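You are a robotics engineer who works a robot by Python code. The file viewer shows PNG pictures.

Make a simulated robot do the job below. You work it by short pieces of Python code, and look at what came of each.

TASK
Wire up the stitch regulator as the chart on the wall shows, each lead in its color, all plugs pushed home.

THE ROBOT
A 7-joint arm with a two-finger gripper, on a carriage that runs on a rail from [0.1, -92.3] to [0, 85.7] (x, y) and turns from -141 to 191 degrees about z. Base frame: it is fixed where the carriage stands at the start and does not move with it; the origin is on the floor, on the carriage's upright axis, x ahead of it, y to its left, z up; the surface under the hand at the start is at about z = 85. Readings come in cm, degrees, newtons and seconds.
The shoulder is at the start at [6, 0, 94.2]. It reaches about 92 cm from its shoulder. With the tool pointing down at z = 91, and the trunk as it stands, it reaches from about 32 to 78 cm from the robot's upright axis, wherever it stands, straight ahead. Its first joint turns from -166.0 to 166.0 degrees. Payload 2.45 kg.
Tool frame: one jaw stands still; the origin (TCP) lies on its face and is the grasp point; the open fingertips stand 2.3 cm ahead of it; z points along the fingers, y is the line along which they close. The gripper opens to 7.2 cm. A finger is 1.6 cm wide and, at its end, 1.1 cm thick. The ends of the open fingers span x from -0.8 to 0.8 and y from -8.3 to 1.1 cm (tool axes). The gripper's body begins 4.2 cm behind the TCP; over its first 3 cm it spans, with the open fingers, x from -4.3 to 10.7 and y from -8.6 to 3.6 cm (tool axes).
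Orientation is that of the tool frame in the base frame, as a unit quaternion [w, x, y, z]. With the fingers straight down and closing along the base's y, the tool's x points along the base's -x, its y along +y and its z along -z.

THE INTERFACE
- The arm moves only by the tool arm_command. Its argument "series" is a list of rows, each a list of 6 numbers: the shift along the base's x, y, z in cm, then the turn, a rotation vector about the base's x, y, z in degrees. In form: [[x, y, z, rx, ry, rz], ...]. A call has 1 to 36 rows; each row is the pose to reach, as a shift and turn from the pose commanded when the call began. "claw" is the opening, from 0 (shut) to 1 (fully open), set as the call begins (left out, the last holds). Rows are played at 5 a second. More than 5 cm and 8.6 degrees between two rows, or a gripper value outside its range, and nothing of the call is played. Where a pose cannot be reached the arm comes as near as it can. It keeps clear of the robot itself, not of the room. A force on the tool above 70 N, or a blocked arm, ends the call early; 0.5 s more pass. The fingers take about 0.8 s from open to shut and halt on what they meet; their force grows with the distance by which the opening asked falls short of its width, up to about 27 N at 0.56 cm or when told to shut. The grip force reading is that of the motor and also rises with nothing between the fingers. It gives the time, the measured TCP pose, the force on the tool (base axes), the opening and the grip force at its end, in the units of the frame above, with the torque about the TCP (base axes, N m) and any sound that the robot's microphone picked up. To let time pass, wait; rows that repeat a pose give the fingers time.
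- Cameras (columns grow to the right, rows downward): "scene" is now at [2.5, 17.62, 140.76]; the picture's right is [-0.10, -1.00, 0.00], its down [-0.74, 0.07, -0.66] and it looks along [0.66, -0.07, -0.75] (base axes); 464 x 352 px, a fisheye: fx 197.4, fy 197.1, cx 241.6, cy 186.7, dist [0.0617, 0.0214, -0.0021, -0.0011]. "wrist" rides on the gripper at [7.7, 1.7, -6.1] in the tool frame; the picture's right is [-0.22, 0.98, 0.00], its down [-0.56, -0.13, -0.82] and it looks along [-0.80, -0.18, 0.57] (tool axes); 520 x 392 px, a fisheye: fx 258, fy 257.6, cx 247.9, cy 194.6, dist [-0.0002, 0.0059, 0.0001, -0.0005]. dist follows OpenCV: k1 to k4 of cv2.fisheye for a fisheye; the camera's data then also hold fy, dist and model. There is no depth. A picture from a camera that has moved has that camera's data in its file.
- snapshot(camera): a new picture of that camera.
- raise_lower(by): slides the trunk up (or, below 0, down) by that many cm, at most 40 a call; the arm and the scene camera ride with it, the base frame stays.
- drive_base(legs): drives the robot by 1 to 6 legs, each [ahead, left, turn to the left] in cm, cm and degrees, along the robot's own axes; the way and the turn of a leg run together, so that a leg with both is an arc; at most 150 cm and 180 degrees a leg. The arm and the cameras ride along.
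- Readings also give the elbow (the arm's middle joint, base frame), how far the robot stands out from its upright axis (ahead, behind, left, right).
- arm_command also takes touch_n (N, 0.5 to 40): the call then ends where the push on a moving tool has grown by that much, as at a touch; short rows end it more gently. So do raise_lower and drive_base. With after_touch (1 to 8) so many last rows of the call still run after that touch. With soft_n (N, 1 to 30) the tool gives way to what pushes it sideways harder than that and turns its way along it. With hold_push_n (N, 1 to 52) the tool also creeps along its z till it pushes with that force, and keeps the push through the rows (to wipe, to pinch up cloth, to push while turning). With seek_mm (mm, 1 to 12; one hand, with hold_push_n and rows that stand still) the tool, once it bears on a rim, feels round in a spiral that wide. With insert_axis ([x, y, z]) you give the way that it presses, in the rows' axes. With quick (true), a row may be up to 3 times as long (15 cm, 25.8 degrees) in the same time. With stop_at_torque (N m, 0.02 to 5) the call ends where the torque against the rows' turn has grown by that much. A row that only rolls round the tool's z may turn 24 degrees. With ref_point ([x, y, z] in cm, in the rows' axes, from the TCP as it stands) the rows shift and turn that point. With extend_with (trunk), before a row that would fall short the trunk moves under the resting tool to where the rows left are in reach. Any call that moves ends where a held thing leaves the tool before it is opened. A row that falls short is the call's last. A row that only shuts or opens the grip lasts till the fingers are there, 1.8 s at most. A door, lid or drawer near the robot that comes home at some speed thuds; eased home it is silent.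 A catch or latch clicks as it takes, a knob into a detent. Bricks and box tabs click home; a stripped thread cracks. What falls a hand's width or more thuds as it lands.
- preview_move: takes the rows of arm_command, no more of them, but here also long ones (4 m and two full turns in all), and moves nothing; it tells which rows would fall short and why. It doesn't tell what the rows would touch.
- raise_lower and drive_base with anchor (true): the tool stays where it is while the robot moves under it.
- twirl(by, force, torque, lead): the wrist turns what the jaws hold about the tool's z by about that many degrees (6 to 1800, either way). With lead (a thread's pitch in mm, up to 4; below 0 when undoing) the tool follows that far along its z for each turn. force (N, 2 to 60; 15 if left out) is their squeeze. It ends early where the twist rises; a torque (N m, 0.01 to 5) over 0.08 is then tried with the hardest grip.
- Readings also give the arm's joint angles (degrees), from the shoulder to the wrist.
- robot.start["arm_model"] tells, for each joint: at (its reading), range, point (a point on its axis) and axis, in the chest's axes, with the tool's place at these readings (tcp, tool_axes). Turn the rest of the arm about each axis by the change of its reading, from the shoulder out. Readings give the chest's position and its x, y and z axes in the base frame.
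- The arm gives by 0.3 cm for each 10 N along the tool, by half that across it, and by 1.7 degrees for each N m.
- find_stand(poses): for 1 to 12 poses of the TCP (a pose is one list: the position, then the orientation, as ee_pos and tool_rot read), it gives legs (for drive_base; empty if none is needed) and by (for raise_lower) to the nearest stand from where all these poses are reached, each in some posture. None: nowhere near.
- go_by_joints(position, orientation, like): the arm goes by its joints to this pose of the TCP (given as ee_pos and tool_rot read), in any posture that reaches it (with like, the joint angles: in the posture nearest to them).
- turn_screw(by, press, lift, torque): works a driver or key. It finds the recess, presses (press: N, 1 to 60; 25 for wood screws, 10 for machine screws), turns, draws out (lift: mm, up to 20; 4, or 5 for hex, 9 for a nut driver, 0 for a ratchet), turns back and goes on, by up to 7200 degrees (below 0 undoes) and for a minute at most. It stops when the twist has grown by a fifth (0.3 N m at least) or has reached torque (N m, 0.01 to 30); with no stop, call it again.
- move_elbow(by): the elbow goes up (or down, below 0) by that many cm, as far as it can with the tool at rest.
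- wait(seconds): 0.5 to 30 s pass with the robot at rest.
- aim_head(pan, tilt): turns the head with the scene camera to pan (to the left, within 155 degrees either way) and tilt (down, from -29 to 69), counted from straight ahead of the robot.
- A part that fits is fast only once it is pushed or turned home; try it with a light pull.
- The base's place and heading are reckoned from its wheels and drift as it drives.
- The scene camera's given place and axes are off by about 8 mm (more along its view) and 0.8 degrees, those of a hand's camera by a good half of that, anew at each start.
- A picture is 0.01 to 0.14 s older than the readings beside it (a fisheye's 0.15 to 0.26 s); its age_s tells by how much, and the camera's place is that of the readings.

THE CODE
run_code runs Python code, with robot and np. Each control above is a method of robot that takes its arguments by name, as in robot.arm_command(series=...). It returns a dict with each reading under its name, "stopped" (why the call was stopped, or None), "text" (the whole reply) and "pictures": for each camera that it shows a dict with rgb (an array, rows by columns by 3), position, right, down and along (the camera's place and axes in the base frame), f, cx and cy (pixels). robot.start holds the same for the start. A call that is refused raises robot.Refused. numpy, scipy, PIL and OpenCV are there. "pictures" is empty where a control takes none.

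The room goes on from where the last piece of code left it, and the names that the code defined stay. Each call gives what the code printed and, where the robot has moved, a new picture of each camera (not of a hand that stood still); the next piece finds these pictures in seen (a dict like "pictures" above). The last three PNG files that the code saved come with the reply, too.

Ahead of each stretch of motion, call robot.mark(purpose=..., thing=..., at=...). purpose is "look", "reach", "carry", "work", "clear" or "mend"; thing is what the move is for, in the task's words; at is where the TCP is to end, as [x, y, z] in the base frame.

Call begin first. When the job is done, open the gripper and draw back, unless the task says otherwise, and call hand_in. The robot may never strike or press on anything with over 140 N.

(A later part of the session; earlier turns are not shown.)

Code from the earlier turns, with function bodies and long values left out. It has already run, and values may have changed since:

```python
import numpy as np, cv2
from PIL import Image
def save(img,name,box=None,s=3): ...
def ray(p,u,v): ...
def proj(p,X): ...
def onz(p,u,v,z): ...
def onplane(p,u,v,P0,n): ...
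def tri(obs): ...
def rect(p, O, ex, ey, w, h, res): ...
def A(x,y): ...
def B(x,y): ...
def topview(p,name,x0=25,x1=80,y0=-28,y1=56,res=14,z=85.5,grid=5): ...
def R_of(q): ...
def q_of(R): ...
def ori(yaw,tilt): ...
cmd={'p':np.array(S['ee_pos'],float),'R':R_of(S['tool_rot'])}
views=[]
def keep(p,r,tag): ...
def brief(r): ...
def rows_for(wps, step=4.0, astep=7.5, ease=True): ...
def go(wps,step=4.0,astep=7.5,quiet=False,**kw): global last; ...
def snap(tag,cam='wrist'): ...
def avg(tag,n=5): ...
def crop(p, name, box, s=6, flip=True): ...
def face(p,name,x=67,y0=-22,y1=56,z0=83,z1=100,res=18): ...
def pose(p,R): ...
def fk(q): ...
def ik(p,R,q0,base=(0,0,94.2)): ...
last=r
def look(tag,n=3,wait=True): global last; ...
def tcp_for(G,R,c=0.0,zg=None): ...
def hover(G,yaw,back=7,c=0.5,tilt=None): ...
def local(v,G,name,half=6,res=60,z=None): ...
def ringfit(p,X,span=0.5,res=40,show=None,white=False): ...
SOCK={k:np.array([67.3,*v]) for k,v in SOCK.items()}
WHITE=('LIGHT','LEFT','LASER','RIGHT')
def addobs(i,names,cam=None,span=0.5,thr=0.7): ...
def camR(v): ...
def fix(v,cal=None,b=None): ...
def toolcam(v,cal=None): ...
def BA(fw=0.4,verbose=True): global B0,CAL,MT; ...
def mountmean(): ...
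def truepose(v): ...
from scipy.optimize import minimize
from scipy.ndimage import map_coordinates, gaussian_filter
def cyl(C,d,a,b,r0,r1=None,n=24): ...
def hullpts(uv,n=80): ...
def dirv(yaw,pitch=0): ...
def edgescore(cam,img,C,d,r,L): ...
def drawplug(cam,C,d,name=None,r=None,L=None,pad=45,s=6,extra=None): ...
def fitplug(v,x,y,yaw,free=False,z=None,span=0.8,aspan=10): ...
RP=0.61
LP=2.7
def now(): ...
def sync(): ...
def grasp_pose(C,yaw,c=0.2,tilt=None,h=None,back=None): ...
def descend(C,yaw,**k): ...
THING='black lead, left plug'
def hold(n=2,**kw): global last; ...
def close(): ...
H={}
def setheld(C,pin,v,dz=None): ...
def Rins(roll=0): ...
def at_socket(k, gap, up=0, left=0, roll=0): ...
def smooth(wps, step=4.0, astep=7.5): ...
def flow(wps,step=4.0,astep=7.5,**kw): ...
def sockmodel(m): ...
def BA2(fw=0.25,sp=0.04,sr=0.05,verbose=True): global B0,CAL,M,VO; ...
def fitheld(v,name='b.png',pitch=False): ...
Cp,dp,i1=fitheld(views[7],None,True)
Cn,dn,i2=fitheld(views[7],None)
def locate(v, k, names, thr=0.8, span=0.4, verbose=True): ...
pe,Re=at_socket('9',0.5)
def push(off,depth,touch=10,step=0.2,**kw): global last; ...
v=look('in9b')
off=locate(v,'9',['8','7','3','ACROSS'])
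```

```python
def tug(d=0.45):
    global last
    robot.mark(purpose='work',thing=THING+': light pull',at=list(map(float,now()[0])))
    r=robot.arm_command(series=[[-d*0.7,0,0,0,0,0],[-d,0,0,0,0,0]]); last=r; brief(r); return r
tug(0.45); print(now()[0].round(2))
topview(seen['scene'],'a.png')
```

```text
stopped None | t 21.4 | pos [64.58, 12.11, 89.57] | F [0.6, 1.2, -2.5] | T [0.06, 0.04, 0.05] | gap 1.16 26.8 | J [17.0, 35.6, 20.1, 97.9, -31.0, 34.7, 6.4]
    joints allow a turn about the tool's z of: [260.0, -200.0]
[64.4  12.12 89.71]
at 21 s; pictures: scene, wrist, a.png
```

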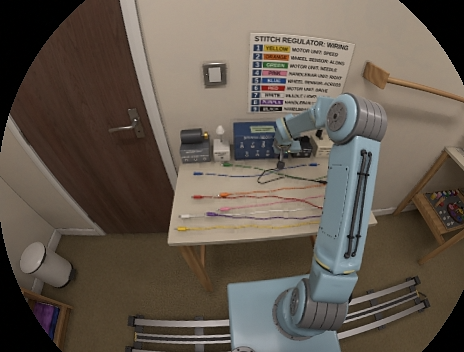

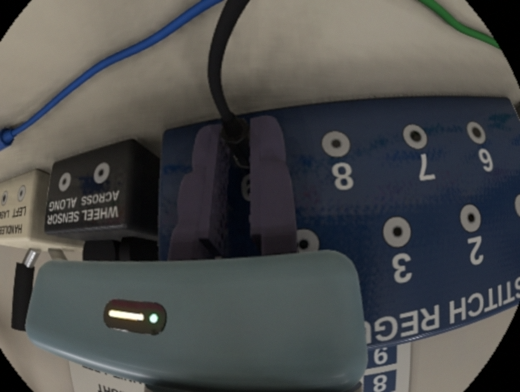

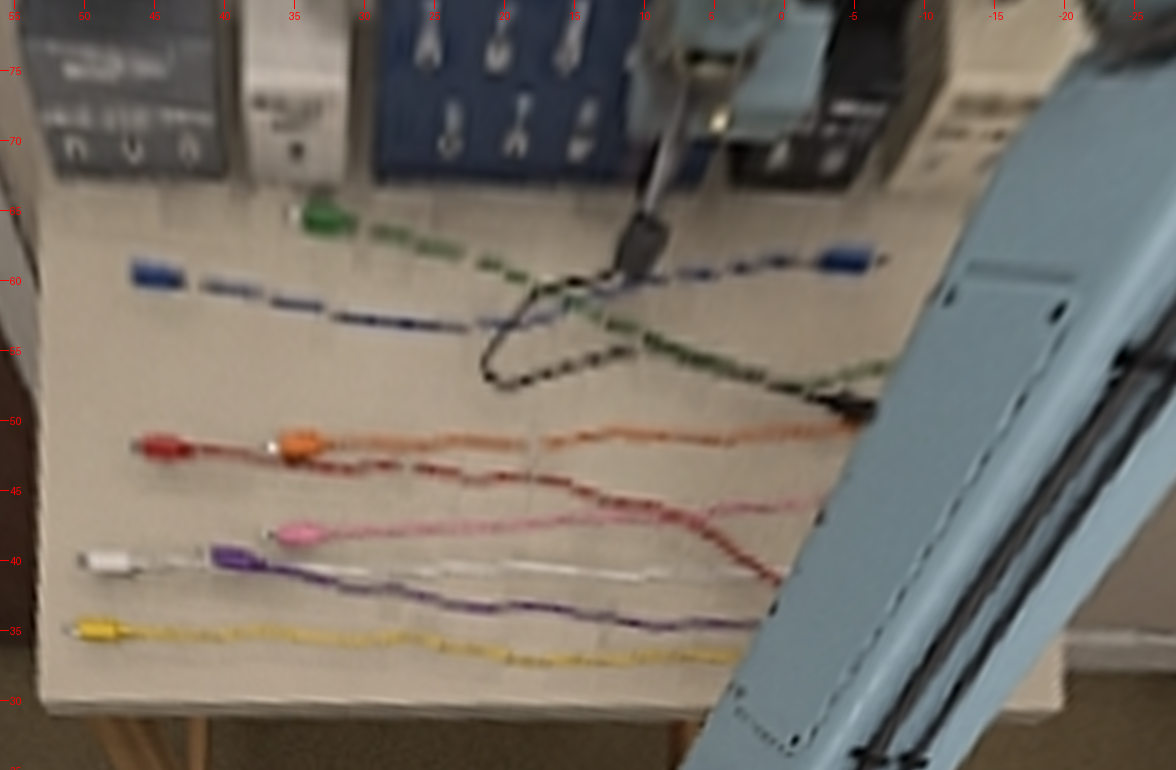

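```python
r=robot.arm_command(series=[[-0.12,0,0,0,0,0]]); last=r; brief(r)
def release(op=0.3):
    global last
    robot.mark(purpose='clear',thing=THING,at=list(map(float,now()[0])))
    r=robot.arm_command(series=[[0,0,0,0,0,0]],claw=op); last=r; sync()
    print('opened',r['finger_gap'],r['wrist_force'],[l for l in r['text'].split('\n') if 'heard' in l])
def away():
    p,R=cmd['p'].copy(),cmd['R']; y=R.apply([0,1,0]); z=R.apply([0,0,1])
    return [(p+0.3*y-1.0*z,R),(p+0.3*y-5*z+[-1.5,0,0],R)]
if r['wrist_force'][0]>1.5:
    release()
    p,R=hover([50.5,-4.6,85.66],-98)
    w=away(); THING='black lead, right plug'
    robot.mark(purpose='reach',thing=THING,at=list(map(float,p)))
    flow(w+[([55,4,99],ori(-45,20)),(p,R)])
    v=look('blackR hover'); local(fix(v),[51,-6,85.66],'a.png',7,55)
```

```text
stopped None | t 21.9 | pos [64.57, 12.11, 89.56] | F [2.9, 1.3, -2.1] | T [0.04, 0.03, 0.04] | gap 1.16 26.9 | J [17.0, 35.5, 20.1, 98.1, -31.0, 34.4, 6.6]
    joints allow a turn about the tool's z of: [260.0, -200.0]
opened 2.16 [-0.4, 1.5, -0.4] []
stopped None | t 26.5 | pos [51.88, -2.01, 94.1] | F [1.0, -0.1, 0.3] | T [0.01, -0.01, 0.02] | gap 2.16 0.0 | J [5.0, 25.6, -10.7, 105.1, -35.7, 57.3, 81.6]
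    joints allow a turn about the tool's z of: [230.0, -270.0]
at 27 s; pictures: scene, wrist, a.png
```

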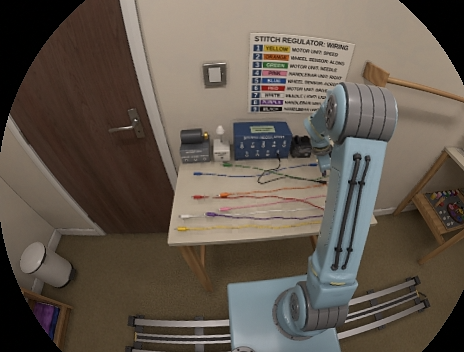

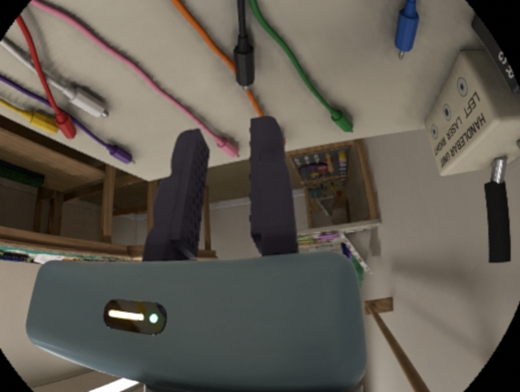

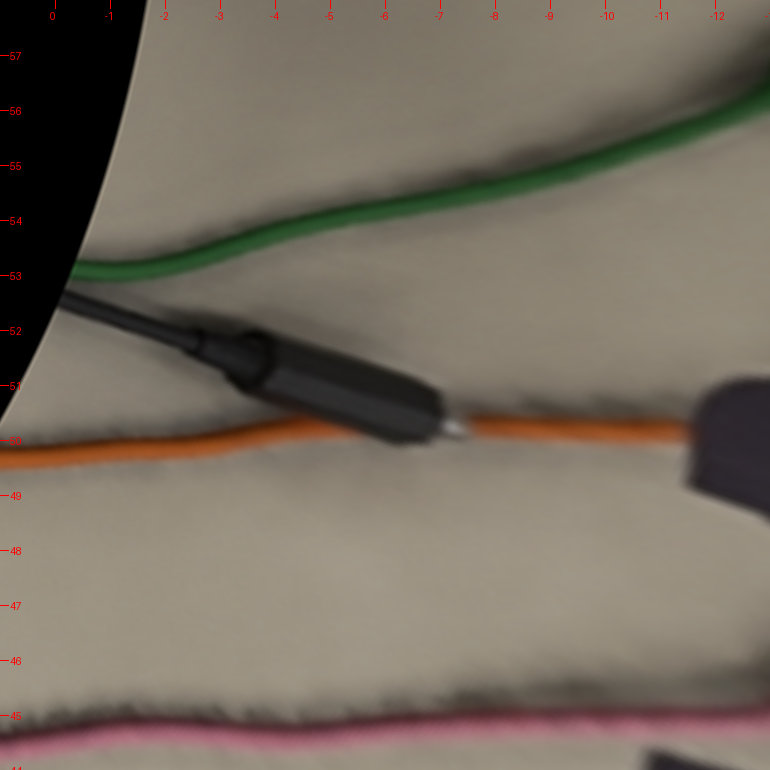

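```python
ZT=85.1
def fitplug2(v,x,y,yaw,pitch=5,lift=0.0,freez=False):
    cam=fix(v); img=gaussian_filter(cam['rgb'].astype(float),(0.6,0.6,0))
    def un(q):
        pt=q[3]*10; z=ZT+0.6+abs(np.sin(np.radians(pt)))*LP/2+(q[4] if freez else lift)
        return np.array([q[0],q[1],z]),dirv(q[2]*10,pt),RP,LP
    cost=lambda q:-edgescore(cam,img,*un(q))
    g=np.arange(-.6,.61,0.15); ex=[0.0] if freez else []
    c=sorted([(cost([x+a,y+b,yaw/10,w/10]+ex),[x+a,y+b,yaw/10,w/10]+ex) for a in g for b in g for w in (pitch-6,pitch,pitch+6)],key=lambda t:t[0])[:5]
    rs=[minimize(cost,q,method='Nelder-Mead',options=dict(xatol=3e-3,fatol=1e-3,initial_simplex=np.vstack([q,q+0.1*np.eye(len(q))]))) for _,q in c]
    best=min(rs,key=lambda s:s.fun); print([ (round(s.x[3]*10,1),round(-s.fun,2)) for s in rs])
    C,d,r,L=un(best.x); print('plug',C.round(2),'yaw',round(best.x[2]*10,1),'pitch',round(best.x[3]*10,1),'score',round(-best.fun,1))
    return C,best.x[2]*10,best.x[3]*10,drawplug(cam,C,d,None,r,L)
i=len(views)-1
addobs(i,['LEFT','LASER','RIGHT'],cam=fix(v),span=0.6); BA2()
a=fitplug2(v,51,-5,-109); b=fitplug2(v,51,-5,-109,freez=True)
Image.fromarray(np.hstack([a[3],b[3]])).save('a.png')
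crop(v,'b.png',(200,10,290,120),8)
```

```text
11 LEFT [461.4  86.6] 0.95 [0.   0.12 0.2 ] 
11 LASER [446.2 111.7] 0.96 [0.   0.15 0.17] 
11 RIGHT [433.7 131.3] 0.95 [0.   0.15 0.17] 
cal [-0.09  0.42 -0.03 -0.07 -0.1  -0.35] +- [0.06 0.09 0.04 0.1  0.1  0.06] base [0.1  0.09 0.02] rms px 0.08
fingers [-3.2  0.4 -0.1 -0.9  1.8  2.4  0.8 -0.7  2.8  1.5]
M [ 67.07  18.28  92.49   0.     4.51   4.69  87.12   4.04  67.14  47.33  67.07  35.8   67.2   -0.37  67.19 -13.54] 
 +- [0.06 0.07 0.11 0.16 0.01 0.02 0.1  0.02 0.07 0.06 0.08 0.07 0.09 0.08 0.1  0.12]
 view 0 [ 0.    0.02 -0.01 -0.02  0.01  0.01]
 view 3 [ 0.   -0.01 -0.01  0.01 -0.01  0.01]
 view 4 [-0.   -0.05 -0.01  0.02 -0.    0.01]
 view 6 [-0.    0.05 -0.01 -0.02 -0.   -0.01]
 view 7 [ 0.01  0.01  0.02 -0.01  0.01 -0.  ]
 view 11 [-0.02 -0.02  0.01  0.01 -0.01 -0.02]
[(np.float64(6.2), np.float64(19.26)), (np.float64(5.9), np.float64(19.25)), (np.float64(6.2), np.float64(19.26)), (np.float64(6.3), np.float64(19.26)), (np.float64(6.3), np.float64(19.26))]
plug [51.02 -4.77 85.85] yaw -108.3 pitch 6.3 score 19.3
[(np.float64(1.9), np.float64(19.38)), (np.float64(2.0), np.float64(19.39)), (np.float64(1.2), np.float64(19.38)), (np.float64(1.9), np.float64(19.38)), (np.float64(4.1), np.float64(19.33))]
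plug [51.09 -4.53 86.1 ] yaw -108.7 pitch 2.0 score 19.4
at 27 s; pictures: a.png, b.png
```

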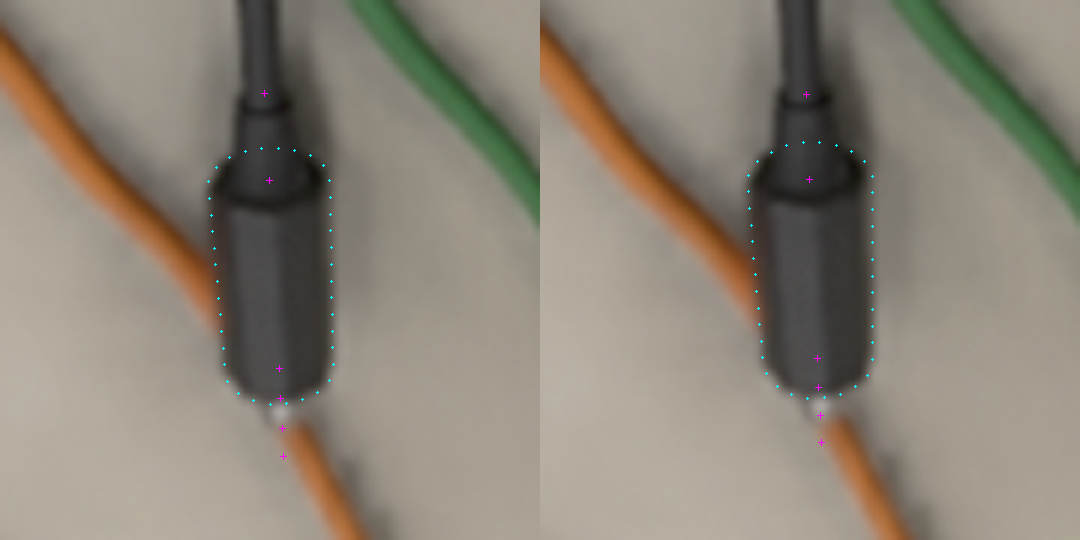

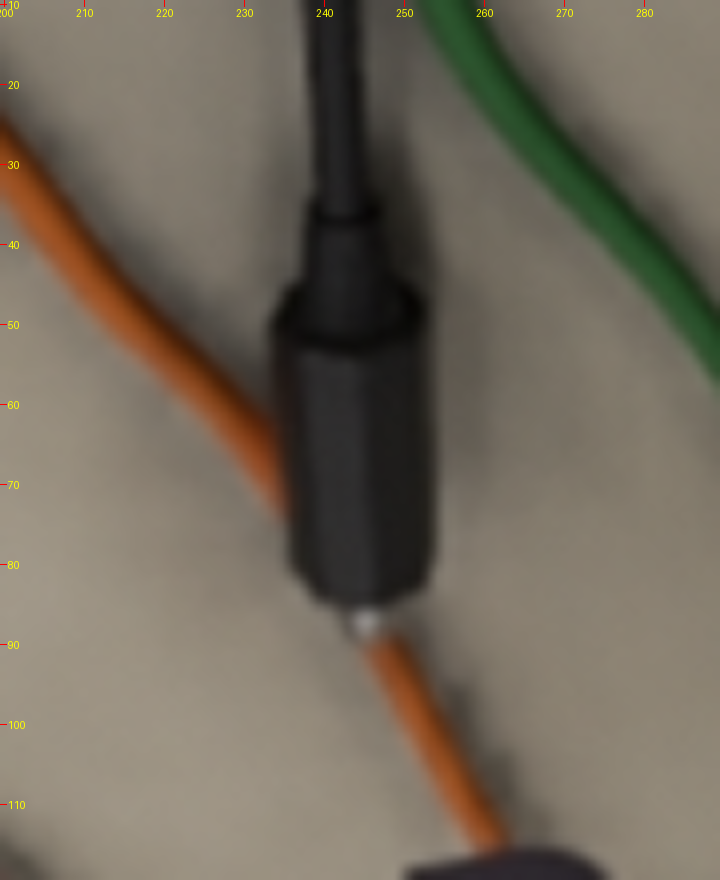

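```python
def descend(C,yaw,claw=None,**k):
    sync(); p,R=grasp_pose(C,yaw,**k); z=R.apply([0,0,1])
    robot.mark(purpose='reach',thing=THING,at=list(map(float,p)))
    kw={} if claw is None else {'claw':claw}
    r=go([(p-3*z,R),(p-1.2*z,R),(p-0.4*z,R),(p-0.1*z,R),(p,R)],step=2.5,**kw)
    return p,R
vh=v
C=np.array([51.02,-4.8,85.8]); yaw=-108.3
p,R=descend(C,yaw,claw=0.25,tilt=16,h=2.43+0.3,c=0.25)
v=look('blackR down'); brief(last); print(p.round(2),truepose(v)[0].round(2))
def fitmulti(vs,C,yaw,pitch):
    cams=[fix(v) for v in vs]; imgs=[gaussian_filter(c['rgb'].astype(float),(0.6,0.6,0)) for c in cams]
    cost=lambda q:-sum(edgescore(c,i,q[:3],dirv(q[3]*10,q[4]*10),RP,LP) for c,i in zip(cams,imgs))
    rs=[minimize(cost,q,method='Nelder-Mead',options=dict(xatol=3e-3,fatol=1e-3,initial_simplex=np.vstack([q,q+0.1*np.eye(5)]))) for q in [np.r_[np.array(C)+[0,0,dz],yaw/10,(pitch+dp)/10] for dz in(-.1,.1,.25) for dp in(-4,0,4)]]
    q=min(rs,key=lambda s:s.fun).x; print('multi',q[:3].round(2),(q[3:]*10).round(1))
    return q[:3],q[3]*10,q[4]*10,np.hstack([drawplug(c,q[:3],dirv(q[3]*10,q[4]*10)) for c in cams])
m=fitmulti([vh,v],C,yaw,4); Image.fromarray(m[3]).save('a.png')
crop(v,'b.png',(160,60,310,200),6)
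```

```text
stopped None | t 28.5 | pos [52.46, -3.9, 87.7] | F [-0.4, -0.2, 3.0] | T [0.02, 0.08, 0.02] | gap 1.78 0.1 | J [8.7, 33.0, -11.0, 104.4, -27.6, 51.6, 87.5]
    joints allow a turn about the tool's z of: [220.0, -280.0]
stopped None | t 29.0 | pos [52.46, -3.9, 87.7] | F [-0.4, 1.6, 2.5] | T [0.06, 0.06, 0.01] | gap 1.78 0.8 | J [8.7, 33.0, -10.9, 104.3, -27.6, 51.7, 87.4]
    mean force: [-0.5, 0.43, 2.66]
[52.14 -4.14 87.83] [52.21 -4.02 87.71]
multi [51.19 -4.22 86.43] [-108.5   -0.7]
at 29 s; pictures: scene, wrist, a.png, b.png
```

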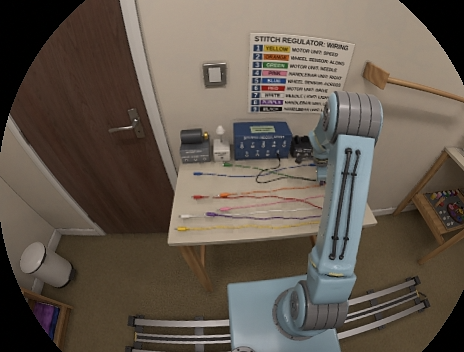

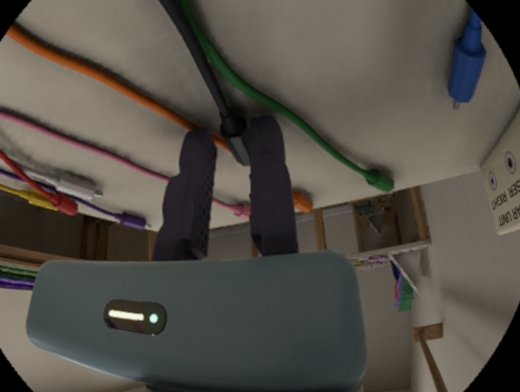

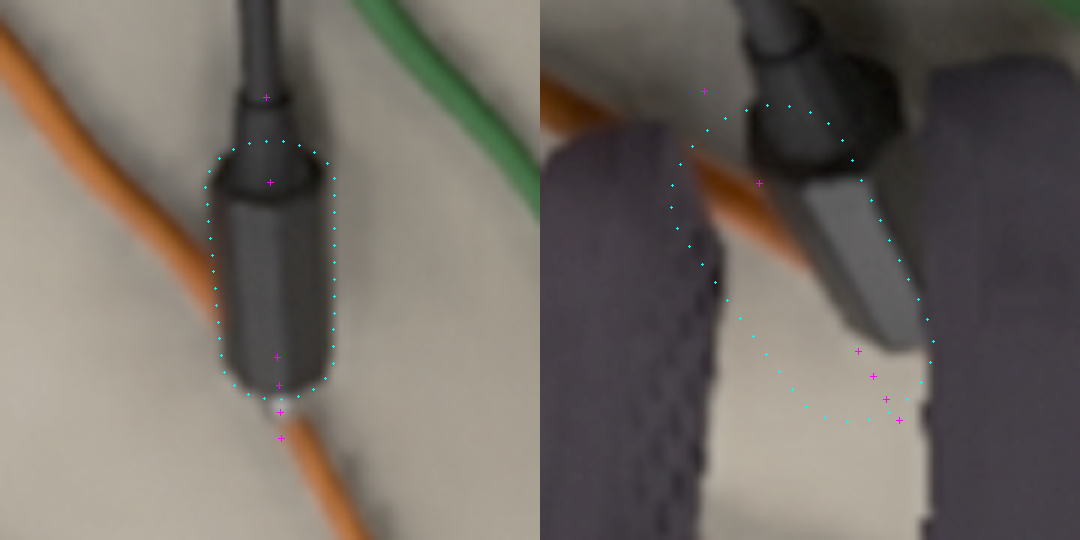

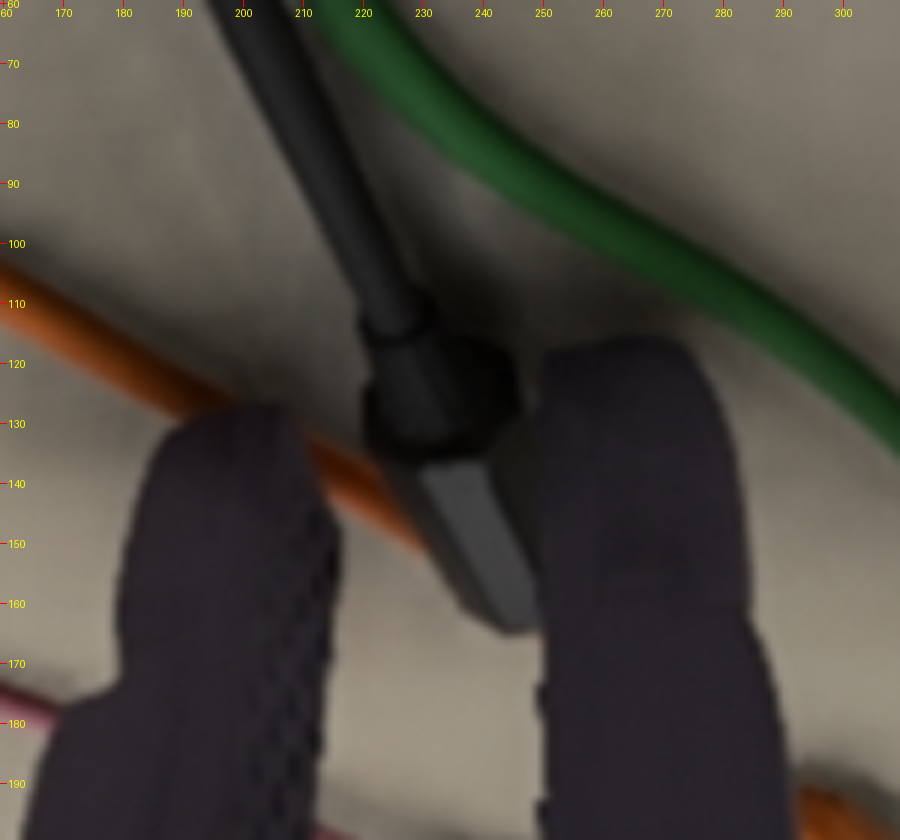

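```python
vd=v
def edgescore_m(cam,img,C,d,umax=None):
    P,N=hullpts(proj(cam,cyl(C,d,-LP/2,LP/2,RP)),120)
    m=np.linalg.norm(P-proj(cam,C-d*(LP/2+1.0)),axis=1)>0.035*258*10/np.linalg.norm(C-cam['position'])
    if umax: m&=P[:,0]<umax
    P=P[m]; N=N[m]; a=P+N*1.2; b=P-N*1.2
    g=np.stack([map_coordinates(img[...,c],[a[:,1],a[:,0]],order=1,mode='nearest')-map_coordinates(img[...,c],[b[:,1],b[:,0]],order=1,mode='nearest') for c in range(3)],1)
    return np.mean(np.linalg.norm(g,axis=1)**0.7)
def fitmulti(vs,C,yaw,pitch):
    cams=[fix(v) for v in vs]; imgs=[255*(gaussian_filter(c['rgb'].astype(float),(0.6,0.6,0))/255)**0.5 for c in cams]
    def cost(q):
        pen=(np.sum(((q[:3]-C)/0.3)**2))*0.3
        return pen-sum(edgescore_m(c,i,q[:3],dirv(q[3]*10,q[4]*10),247.5 if j==len(cams)-1 else None) for j,(c,i) in enumerate(zip(cams,imgs)))
    rs=[minimize(cost,q,method='Nelder-Mead',options=dict(xatol=3e-3,fatol=1e-3,initial_simplex=np.vstack([q,q+0.06*np.eye(5)]))) for q in [np.r_[np.array(C)+[0,0,dz],yaw/10,(pitch+dp)/10] for dz in(-.1,0,.1) for dp in(-4,0,4)]]
    q=min(rs,key=lambda s:s.fun).x; print('multi',q[:3].round(2),(q[3:]*10).round(1))
    return q[:3],q[3]*10,q[4]*10,np.hstack([drawplug(c,q[:3],dirv(q[3]*10,q[4]*10)) for c in cams])
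m=fitmulti([vh,vd],np.array([51.02,-4.8,85.75]),yaw,2); Image.fromarray(m[3]).save('a.png')
r=robot.arm_command(series=[[0,0,0.06,0,0,0]],claw=0.0); last=r; brief(r)
v=look('blackR gripped'); brief(last)
def setheld(C,pin,v,pitch=0):
    p,R=truepose(v); Ct=R.inv().apply(np.array(C)-p); Ct[1]=-0.55
    n=R.inv().apply([0,0,1.]); d=np.cross([0,1,0],n); d/=np.linalg.norm(d)
    if d[0]>0: d=-d
    d=d*np.cos(np.radians(pitch))+n*np.sin(np.radians(pitch)); d[1]=0; d/=np.linalg.norm(d)
    H.update(C=Ct,d=d,pin=pin); print('held',Ct.round(2),d.round(3))
setheld(m[0],1.0,v,m[2]); _=fitheld(v,'b.png',True)
```

```text
multi [51.04 -4.71 85.96] [-107.8   -2.7]
stopped None | t 29.6 | pos [52.42, -3.95, 87.69] | F [-0.9, 0.3, 2.6] | T [0.04, 0.1, -0.01] | gap 1.15 27.2 | J [8.8, 33.1, -10.9, 104.3, -27.6, 51.8, 87.2]
    joints allow a turn about the tool's z of: [220.0, -280.0]
stopped None | t 30.1 | pos [52.4, -3.93, 87.85] | F [-0.5, 1.3, 2.5] | T [0.05, 0.12, 0.01] | gap 1.15 26.7 | J [8.8, 33.1, -10.9, 104.3, -27.6, 51.8, 87.2]
    mean force: [-0.92, 0.91, 2.82]
held [-0.5  -0.55  2.06] [-0.949  0.     0.316]
held fit: dy, up, pitch [ 0.09 -0.16] 1.1 score 15.3 C [-0.45 -0.46  2.21]
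at 30 s; pictures: scene, wrist, a.png, b.png
```

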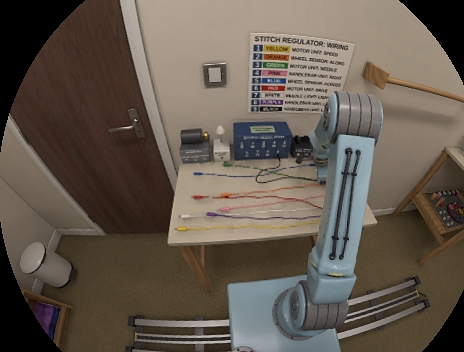

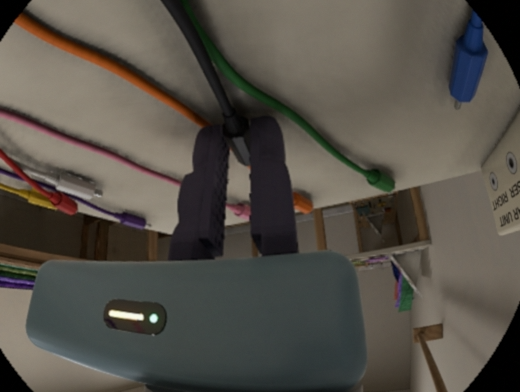

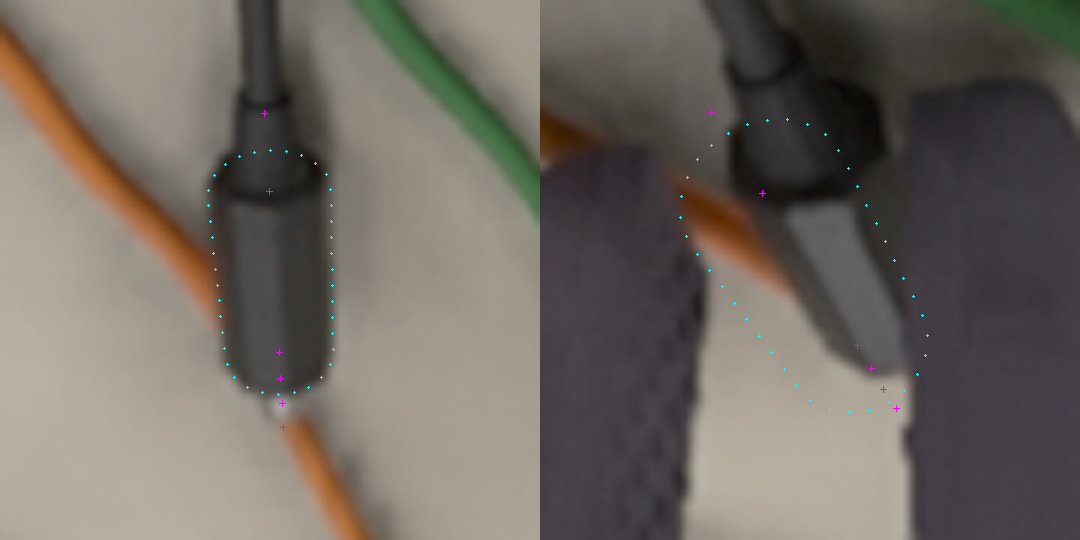

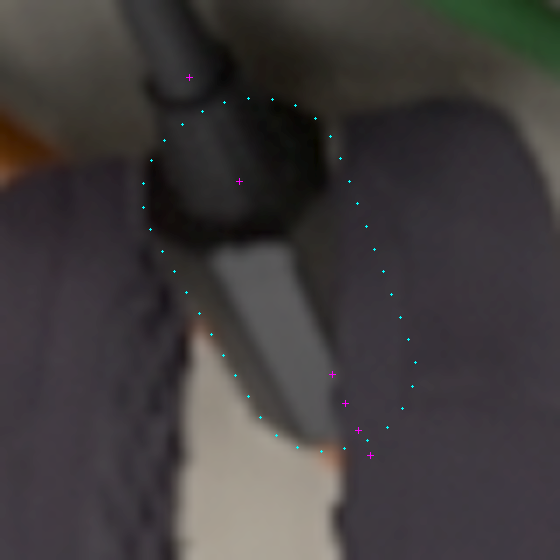

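```python
vg=v
setheld([51.02,-4.85,85.8],1.0,vg,4)
sync(); p0,R_=cmd['p'].copy(),cmd['R']
pe,Re=at_socket('LASER',2.0,1.5)
robot.mark(purpose='carry',thing='black lead to handlebar unit LASER',at=list(map(float,pe)))
flow([(p0+[0,0,6],R_),([54,-11,95],ori(-40,15)),(pe+[-3,0,2],Re),(pe,Re)])
v=look('preLASER')
crop(v,'b.png',(195,90,285,190),8); face(fix(v),'a.png',67.15,-22,6,83,98,35);
topview(seen['scene'] if False else snap('s','scene'),'c.png')
```

```text
held [-0.59 -0.55  2.26] [-0.979  0.     0.202]
stopped None | t 34.0 | pos [62.15, -12.85, 90.72] | F [0.1, -0.1, -1.2] | T [0.01, -0.01, -0.03] | gap 1.15 27.1 | J [42.6, 43.2, 24.9, 80.6, -30.5, 57.1, -31.4]
    joints allow a turn about the tool's z of: [310.0, -160.0]
at 35 s; pictures: scene, wrist, b.png, a.png, c.png
```

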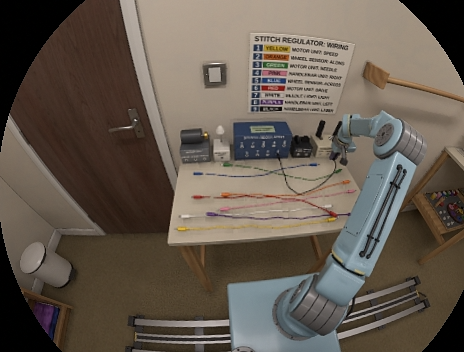

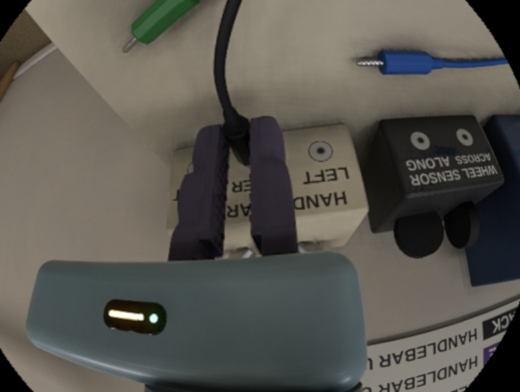

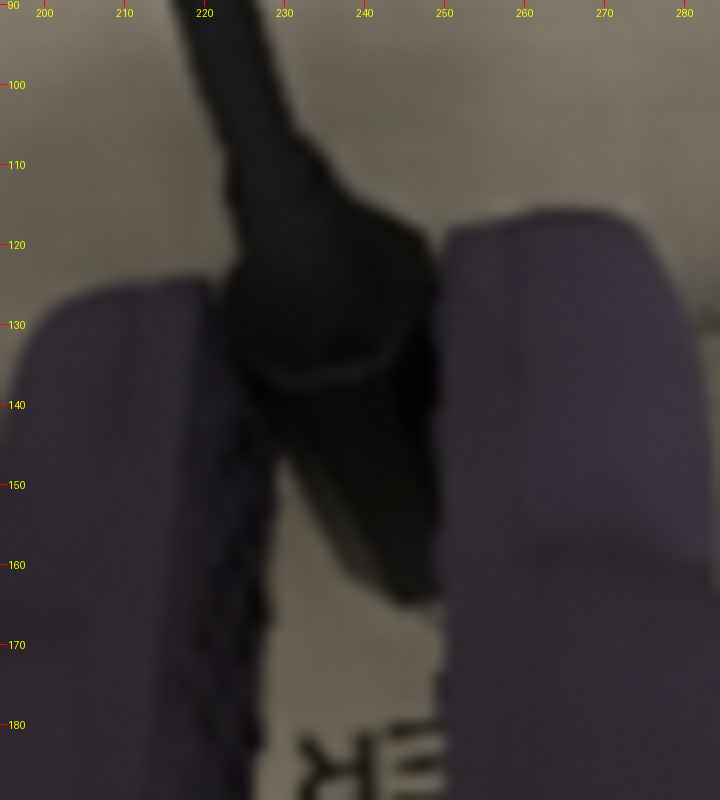

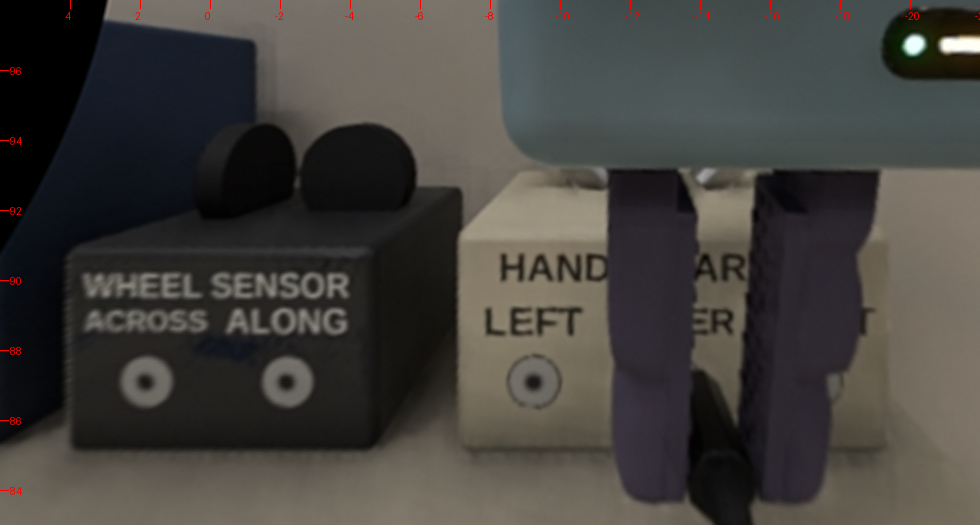

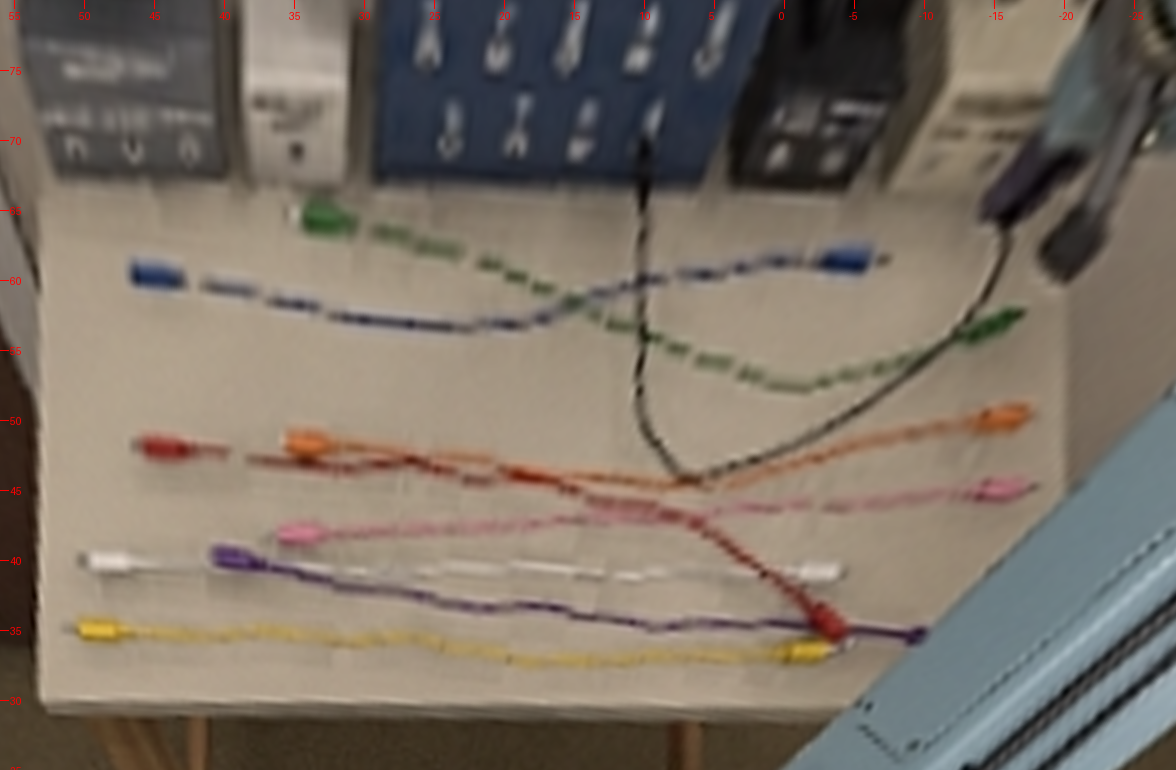

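```python
RO=0.6/np.cos(np.pi/8)
def octa(C,d,roll,L=None,r=None,side=(0,1,0)):
    L=LP if L is None else L; r=RO if r is None else r
    u=np.array(side,float); u=u-d*(u@d); u/=np.linalg.norm(u); w=np.cross(d,u)
    t=np.radians(22.5+45*np.arange(8)+roll); c=np.cos(t)[:,None]*u+np.sin(t)[:,None]*w
    tn=t+np.radians(22.5); n=np.cos(tn)[:,None]*u+np.sin(tn)[:,None]*w
    return C-d*L/2+r*c,C+d*L/2+r*c,n
def octedges(cam,C,d,roll,L=None,r=None,side=(0,1,0),ns=6):
    A_,B_,n=octa(C,d,roll,L,r,side); E=np.array(cam['position']); segs=[]
    vis=[(E-A_[i])@n[i]>0 for i in range(8)]; rear=(E-A_[0])@(-d)>0
    for i in range(8):
        j=(i+1)%8
        if rear or vis[i]: segs.append((A_[i],A_[j],ns//2+1,1.0))
        if vis[i] or not rear: segs.append((B_[i],B_[j],ns//2+1,1.3))
        if vis[i] or vis[i-1]: segs.append((A_[i],B_[i],ns*2,0.4 if (vis[i] and vis[i-1]) else 1.0))
    X=[];T=[];W=[]
    for a,b,k,w in segs:
        t=(np.arange(k)+.5)/k; X.append(a+t[:,None]*(b-a)); T.append(np.tile(b-a,(k,1))); W+= [w]*k
    X=np.vstack(X); T=np.vstack(T); P=proj(cam,X); Q=proj(cam,X+0.02*T)-P; Q/=np.linalg.norm(Q,axis=1)[:,None]+1e-9
    return P,np.stack([Q[:,1],-Q[:,0]],1),np.array(W)
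def octscore(cam,img,C,d,roll,umax=None,L=None,r=None,side=(0,1,0),ret=False):
    P,N,W=octedges(cam,C,d,roll,L,r,side)
    Lh=(LP if L is None else L)/2
    a0,a1=proj(cam,C-d*Lh),proj(cam,C-d*(Lh+2)); t=np.clip((P-a0)@(a1-a0)/((a1-a0)@(a1-a0)),0,1)
    m=np.linalg.norm(P-(a0+t[:,None]*(a1-a0)),axis=1)>0.42*258/np.linalg.norm(C-d*Lh-cam['position'])
    if umax: m&=P[:,0]<umax
    P=P[m]; N=N[m]; W=W[m]
    if ret: return P
    a=P+N*0.9; b=P-N*0.9; uv=np.vstack([a,b]).astype(np.float32)
    g=cv2.remap(img,uv[None,:,0],uv[None,:,1],cv2.INTER_LINEAR,borderMode=cv2.BORDER_REPLICATE)[0]; g=g[:len(a)]-g[len(a):]
    return np.sum(W*np.linalg.norm(g,axis=1)**0.6)/np.sum(W)
def prep(v): return (255*(gaussian_filter(v['rgb'].astype(float),(0.5,0.5,0))/255)**0.5).astype(np.float32)
def drawoct(cam,C,d,roll,umax=None,L=None,r=None,side=(0,1,0),pad=38,s=7):
    c=proj(cam,C); Hh,W=cam['rgb'].shape[:2]
    x0=int(np.clip(c[0]-pad,0,W-2*pad)); y0=int(np.clip(c[1]-pad,0,Hh-2*pad))
    a=cv2.resize(cam['rgb'][y0:y0+2*pad,x0:x0+2*pad],None,fx=s,fy=s,interpolation=cv2.INTER_CUBIC); a=(255*(a/255.)**0.55).astype(np.uint8)
    f=lambda uv:((uv-[x0,y0]+.5)*s).round().astype(np.int32)
    for P in f(octscore(cam,None,C,d,roll,umax,L,r,side,True)): cv2.circle(a,tuple(map(int,P)),1,(0,255,255),-1)
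    Lh=(LP if L is None else L)/2
    for t in (-Lh-1.1,-Lh,Lh+1.0,Lh+1.4): cv2.drawMarker(a,tuple(map(int,f(proj(cam,C+t*d)))),(255,0,255),cv2.MARKER_CROSS,7,1)
    return a
def tdir(pt,yw=0): return np.array([-np.cos(np.radians(pt)),np.radians(yw),np.sin(np.radians(pt))])
def fitoct(v,C0,pt0,freeL=False,sig=(0.25,0.08,0.3,8)):
    tc=toolcam(v); img=prep(v); C0=np.array(C0,float)
    def un(q): return q[:3],tdir(q[3]*20),q[4]*40,248.3,(q[5] if freeL else None),(q[6] if freeL else None)
    def cost(q):
        C,d,ro,um,L,r=un(q); e=C-C0; d0=tdir(pt0)
        pen=((e@d0)/sig[0])**2+(e[1]/sig[1])**2+((e@np.cross(d0,[0,1,0]))/sig[2])**2+((q[3]*20-pt0)/sig[3])**2+(ro/20)**2
        return 0.06*pen-octscore(tc,img,C,d,ro,um,L,r)
    ex=[LP,RO] if freeL else []
    st=sorted([(cost(q),list(q)) for q in [np.r_[C0+[0,dy,dz],(pt0+dp)/20,ro/40,ex] for dy in(-.04,.04) for dz in np.arange(-.3,.31,.06) for dp in(-8,-4,0,4,8) for ro in(-8,0,8)]])[:5]
    rs=[minimize(cost,q,method='Nelder-Mead',options=dict(xatol=3e-3,fatol=1e-3,initial_simplex=np.vstack([q,q+0.05*np.eye(len(q))]))) for _,q in st]
    s=min(rs,key=lambda s:s.fun); C,d,ro,um,L,r=un(s.x)
    print('oct C',C.round(2),'pitch',round(s.x[3]*20,1),'roll',round(ro,1),'L,r',L,r,'score',round(-s.fun,2),[round(float(t.x[3]*20),1) for t in rs])
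    return C,d,drawoct(tc,C,d,ro,um,L,r)
a=fitoct(views[7],[-0.52,-0.55,2.27],20); b=fitoct(v,[-0.59,-0.55,2.26],12); c=fitoct(views[7],[-0.52,-0.55,2.27],20,True); d_=fitoct(v,[-0.59,-0.55,2.26],12,True)
Image.fromarray(np.vstack([np.hstack([a[2],b[2]]),np.hstack([c[2],d_[2]])])).save('a.png')
```

```text
oct C [-0.54 -0.54  2.26] pitch 21.0 roll 10.2 L,r None None score 7.05 [20.6, 21.5, 21.3, 20.8, 21.0]
oct C [-0.77 -0.56  2.61] pitch 15.3 roll -0.6 L,r None None score 9.42 [15.3, 16.5, 15.4, 15.4, 15.5]
oct C [-0.51 -0.53  2.2 ] pitch 21.6 roll 10.0 L,r 2.8169765982537873 0.6337174726449586 score 7.1 [20.7, 21.6, 21.4, 20.3, 21.1]
oct C [-0.62 -0.52  2.44] pitch 16.3 roll -1.0 L,r 2.741230391326366 0.6276513100989654 score 9.54 [16.3, 15.9, 16.2, 15.5, 16.2]
at 35 s; pictures: a.png
```

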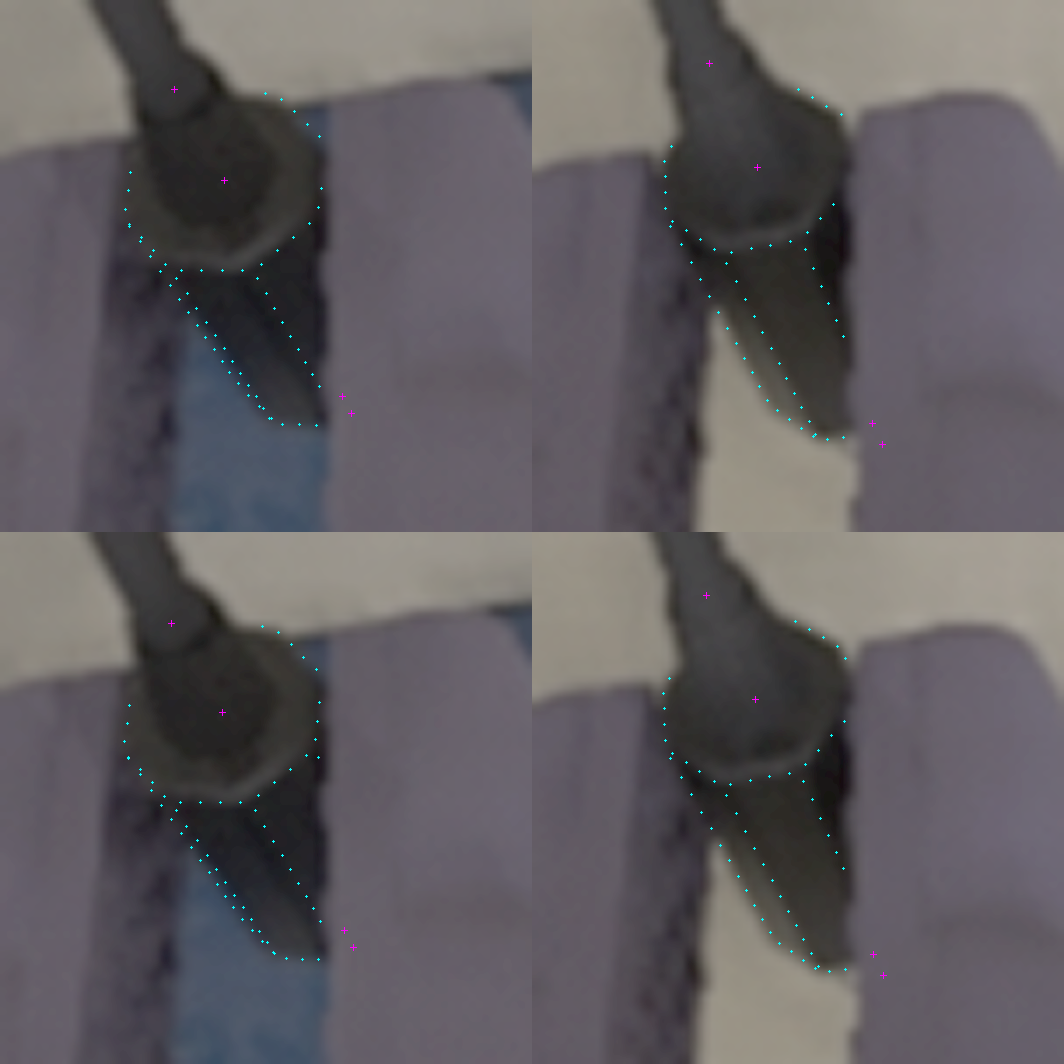

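```python
RO=0.63; LP=2.75
H.update(C=np.array([-0.54,-0.54,2.35]),d=tdir(16),pin=1.0)
i=len(views)-1
addobs(i,['LEFT','ALONG','ACROSS'],cam=fix(v),span=0.6); BA2()
sync(); pe,Re=at_socket('LASER',0.5)
robot.mark(purpose='carry',thing='black lead to handlebar unit LASER',at=list(map(float,pe)))
flow([(pe+[-0.8,0,0.1],Re),(pe,Re)],step=1.4)
v=look('alLASER'); off=locate(v,'LASER',['LEFT','ALONG','ACROSS'])
```

```text
14 LEFT [320.3 150.2] 0.94 [ 0.    0.28 -0.08] 
14 ALONG [419.9 140.1] 0.98 [ 0.    0.22 -0.05] 
14 ACROSS [464.3 136.6] 0.98 [ 0.    0.22 -0.05] 
cal [-0.16  0.42 -0.02 -0.07 -0.11 -0.33] +- [0.05 0.09 0.04 0.1  0.09 0.06] base [0.09 0.13 0.01] rms px 0.07
fingers [-1.7  0.4  1.3 -0.9  3.1  2.3  1.8 -0.7  3.8  1.5]
M [ 67.05  18.22  92.49  -0.03   4.51   4.69  87.17   4.02  67.1   47.26  67.03  35.75  67.08  -0.34  67.03 -13.37] 
 +- [0.06 0.06 0.1  0.15 0.01 0.02 0.1  0.01 0.06 0.06 0.07 0.07 0.05 0.06 0.06 0.07]
 view 0 [ 0.    0.02 -0.01 -0.02  0.01  0.02]
 view 3 [-0.   -0.01 -0.    0.01 -0.01  0.01]
 view 4 [ 0.01 -0.06 -0.    0.03  0.    0.02]
 view 6 [-0.    0.07 -0.01 -0.02 -0.   -0.02]
 view 7 [ 0.02  0.01  0.   -0.    0.01 -0.  ]
 view 11 [-0.02 -0.05  0.    0.02 -0.01 -0.03]
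 view 14 [-0.02  0.02  0.01 -0.01 -0.01  0.  ]
stopped None | t 35.6 | pos [62.99, -12.96, 89.26] | F [0.7, 0.6, -0.2] | T [-0.02, -0.01, 0.0] | gap 1.15 26.8 | J [43.1, 44.5, 25.4, 82.0, -28.9, 50.0, -29.1]
    joints allow a turn about the tool's z of: [310.0, -160.0]
   LEFT 0.92 [ 0.   -0.05  0.17]
   ALONG 0.98 [ 0.   -0.05  0.17]
   ACROSS 0.98 [ 0.   -0.07  0.17]
tip->socket [0.53 0.16 0.11] axis [ 1.    -0.001 -0.004]
at 36 s; pictures: scene, wrist
```

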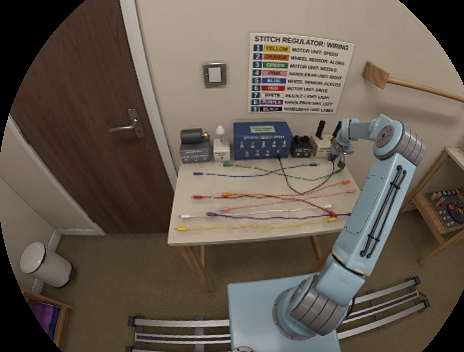

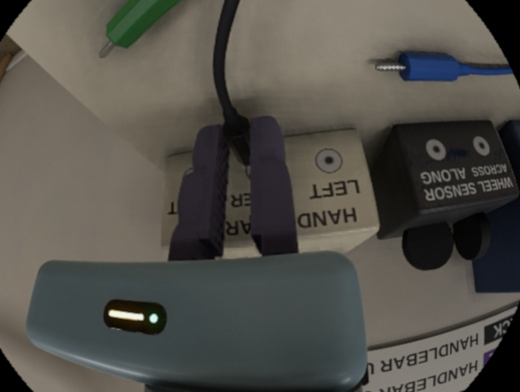

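```python
def heldfit(v,C0,pt,sig=(0.08,0.1,0.25,2.0)):
    # keeps the range from the camera, frees the two directions across the view
    tc=toolcam(v); img=prep(v); C0=np.array(C0,float); e=C0-tc['position']; e/=np.linalg.norm(e)
    a=np.array([0,1,0])-e*e[1]; a/=np.linalg.norm(a); b=np.cross(e,a)
    un=lambda q:(C0+q[0]*a+q[1]*b,tdir(pt+q[2]*20),q[3]*40,248.3)
    cost=lambda q:0.06*((q[0]/sig[1])**2+(q[1]/sig[2])**2+(q[2]*20/sig[3])**2+(q[3]*2)**2)-octscore(tc,img,*un(q))
    st=sorted([(cost(q),list(q)) for q in [np.array([dy,dz,dp/20,ro/40]) for dy in(-.1,-.05,0,.05,.1) for dz in np.arange(-.3,.31,.05) for dp in(-sig[3],0,sig[3]) for ro in(-10,0,10)]])[:4]
    rs=[minimize(cost,q,method='Nelder-Mead',options=dict(xatol=3e-3,fatol=1e-3,initial_simplex=np.vstack([q,q+0.04*np.eye(4)]))) for _,q in st]
    s=min(rs,key=lambda s:s.fun); C,d,ro,um=un(s.x)
    print('held C',C.round(2),'shift',s.x[:2].round(2),'pitch',round(pt+s.x[2]*20,1),'roll',round(ro,1),'score',round(-s.fun,2))
    return C,d,drawoct(tc,C,d,ro,um)
C,d,im=heldfit(v,H['C'],16); H.update(C=C,d=d); Image.fromarray(im).save('a.png')
off=locate(v,'LASER',['LEFT','ALONG','ACROSS'],verbose=False)
def heard(r): return [l for l in r['text'].split('\n') if 'heard' in l]
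robot.mark(purpose='work',thing='black plug into handlebar unit LASER',at=list(map(float,at_socket('LASER',-1.0)[0])))
r=push(off,off[0]+0.5,touch=6,step=0.25)
if r['stopped'] is None:
    r=push([0,0,0],1.0,touch=22,step=0.25)
v=look('inLASER'); brief(last); off=locate(v,'LASER',['LEFT','ALONG','ACROSS'],verbose=False)
crop(v,'b.png',(195,100,285,200),7)
```

```text
held C [-0.54 -0.54  2.35] shift [-0.  0.] pitch 16.3 roll -1.7 score 7.43
tip->socket [0.53 0.16 0.11] axis [ 1.    -0.001 -0.01 ]
stopped stopped in row 4: the force on the tool changed by as much as was asked; the commanded pose now lies on the row's line, as far along as the tool got | t 37.4 | pos [63.74, -12.71, 89.34] | F [0.6, 1.6, 0.4] | T [0.0, -0.01, 0.08] | gap 1.15 26.6 | J [42.4, 45.0, 25.3, 80.7, -29.1, 51.0, -29.4]
    joints allow a turn about the tool's z of: [300.0, -160.0]
    stopped in row 4: the force on the tool changed by as much as was asked; the commanded pose now lies on the row's line, as far along as the tool got
stopped None | t 37.9 | pos [63.74, -12.73, 89.34] | F [-0.2, 1.9, -0.7] | T [0.06, -0.01, 0.09] | gap 1.15 26.9 | J [42.5, 45.0, 25.5, 80.6, -29.0, 51.2, -29.7]
    mean force: [-0.13, 2.43, -0.05]
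tip->socket [-0.12 -0.1   0.01] axis [ 1.     0.005 -0.012]
at 38 s; pictures: scene, wrist, a.png, b.png
```

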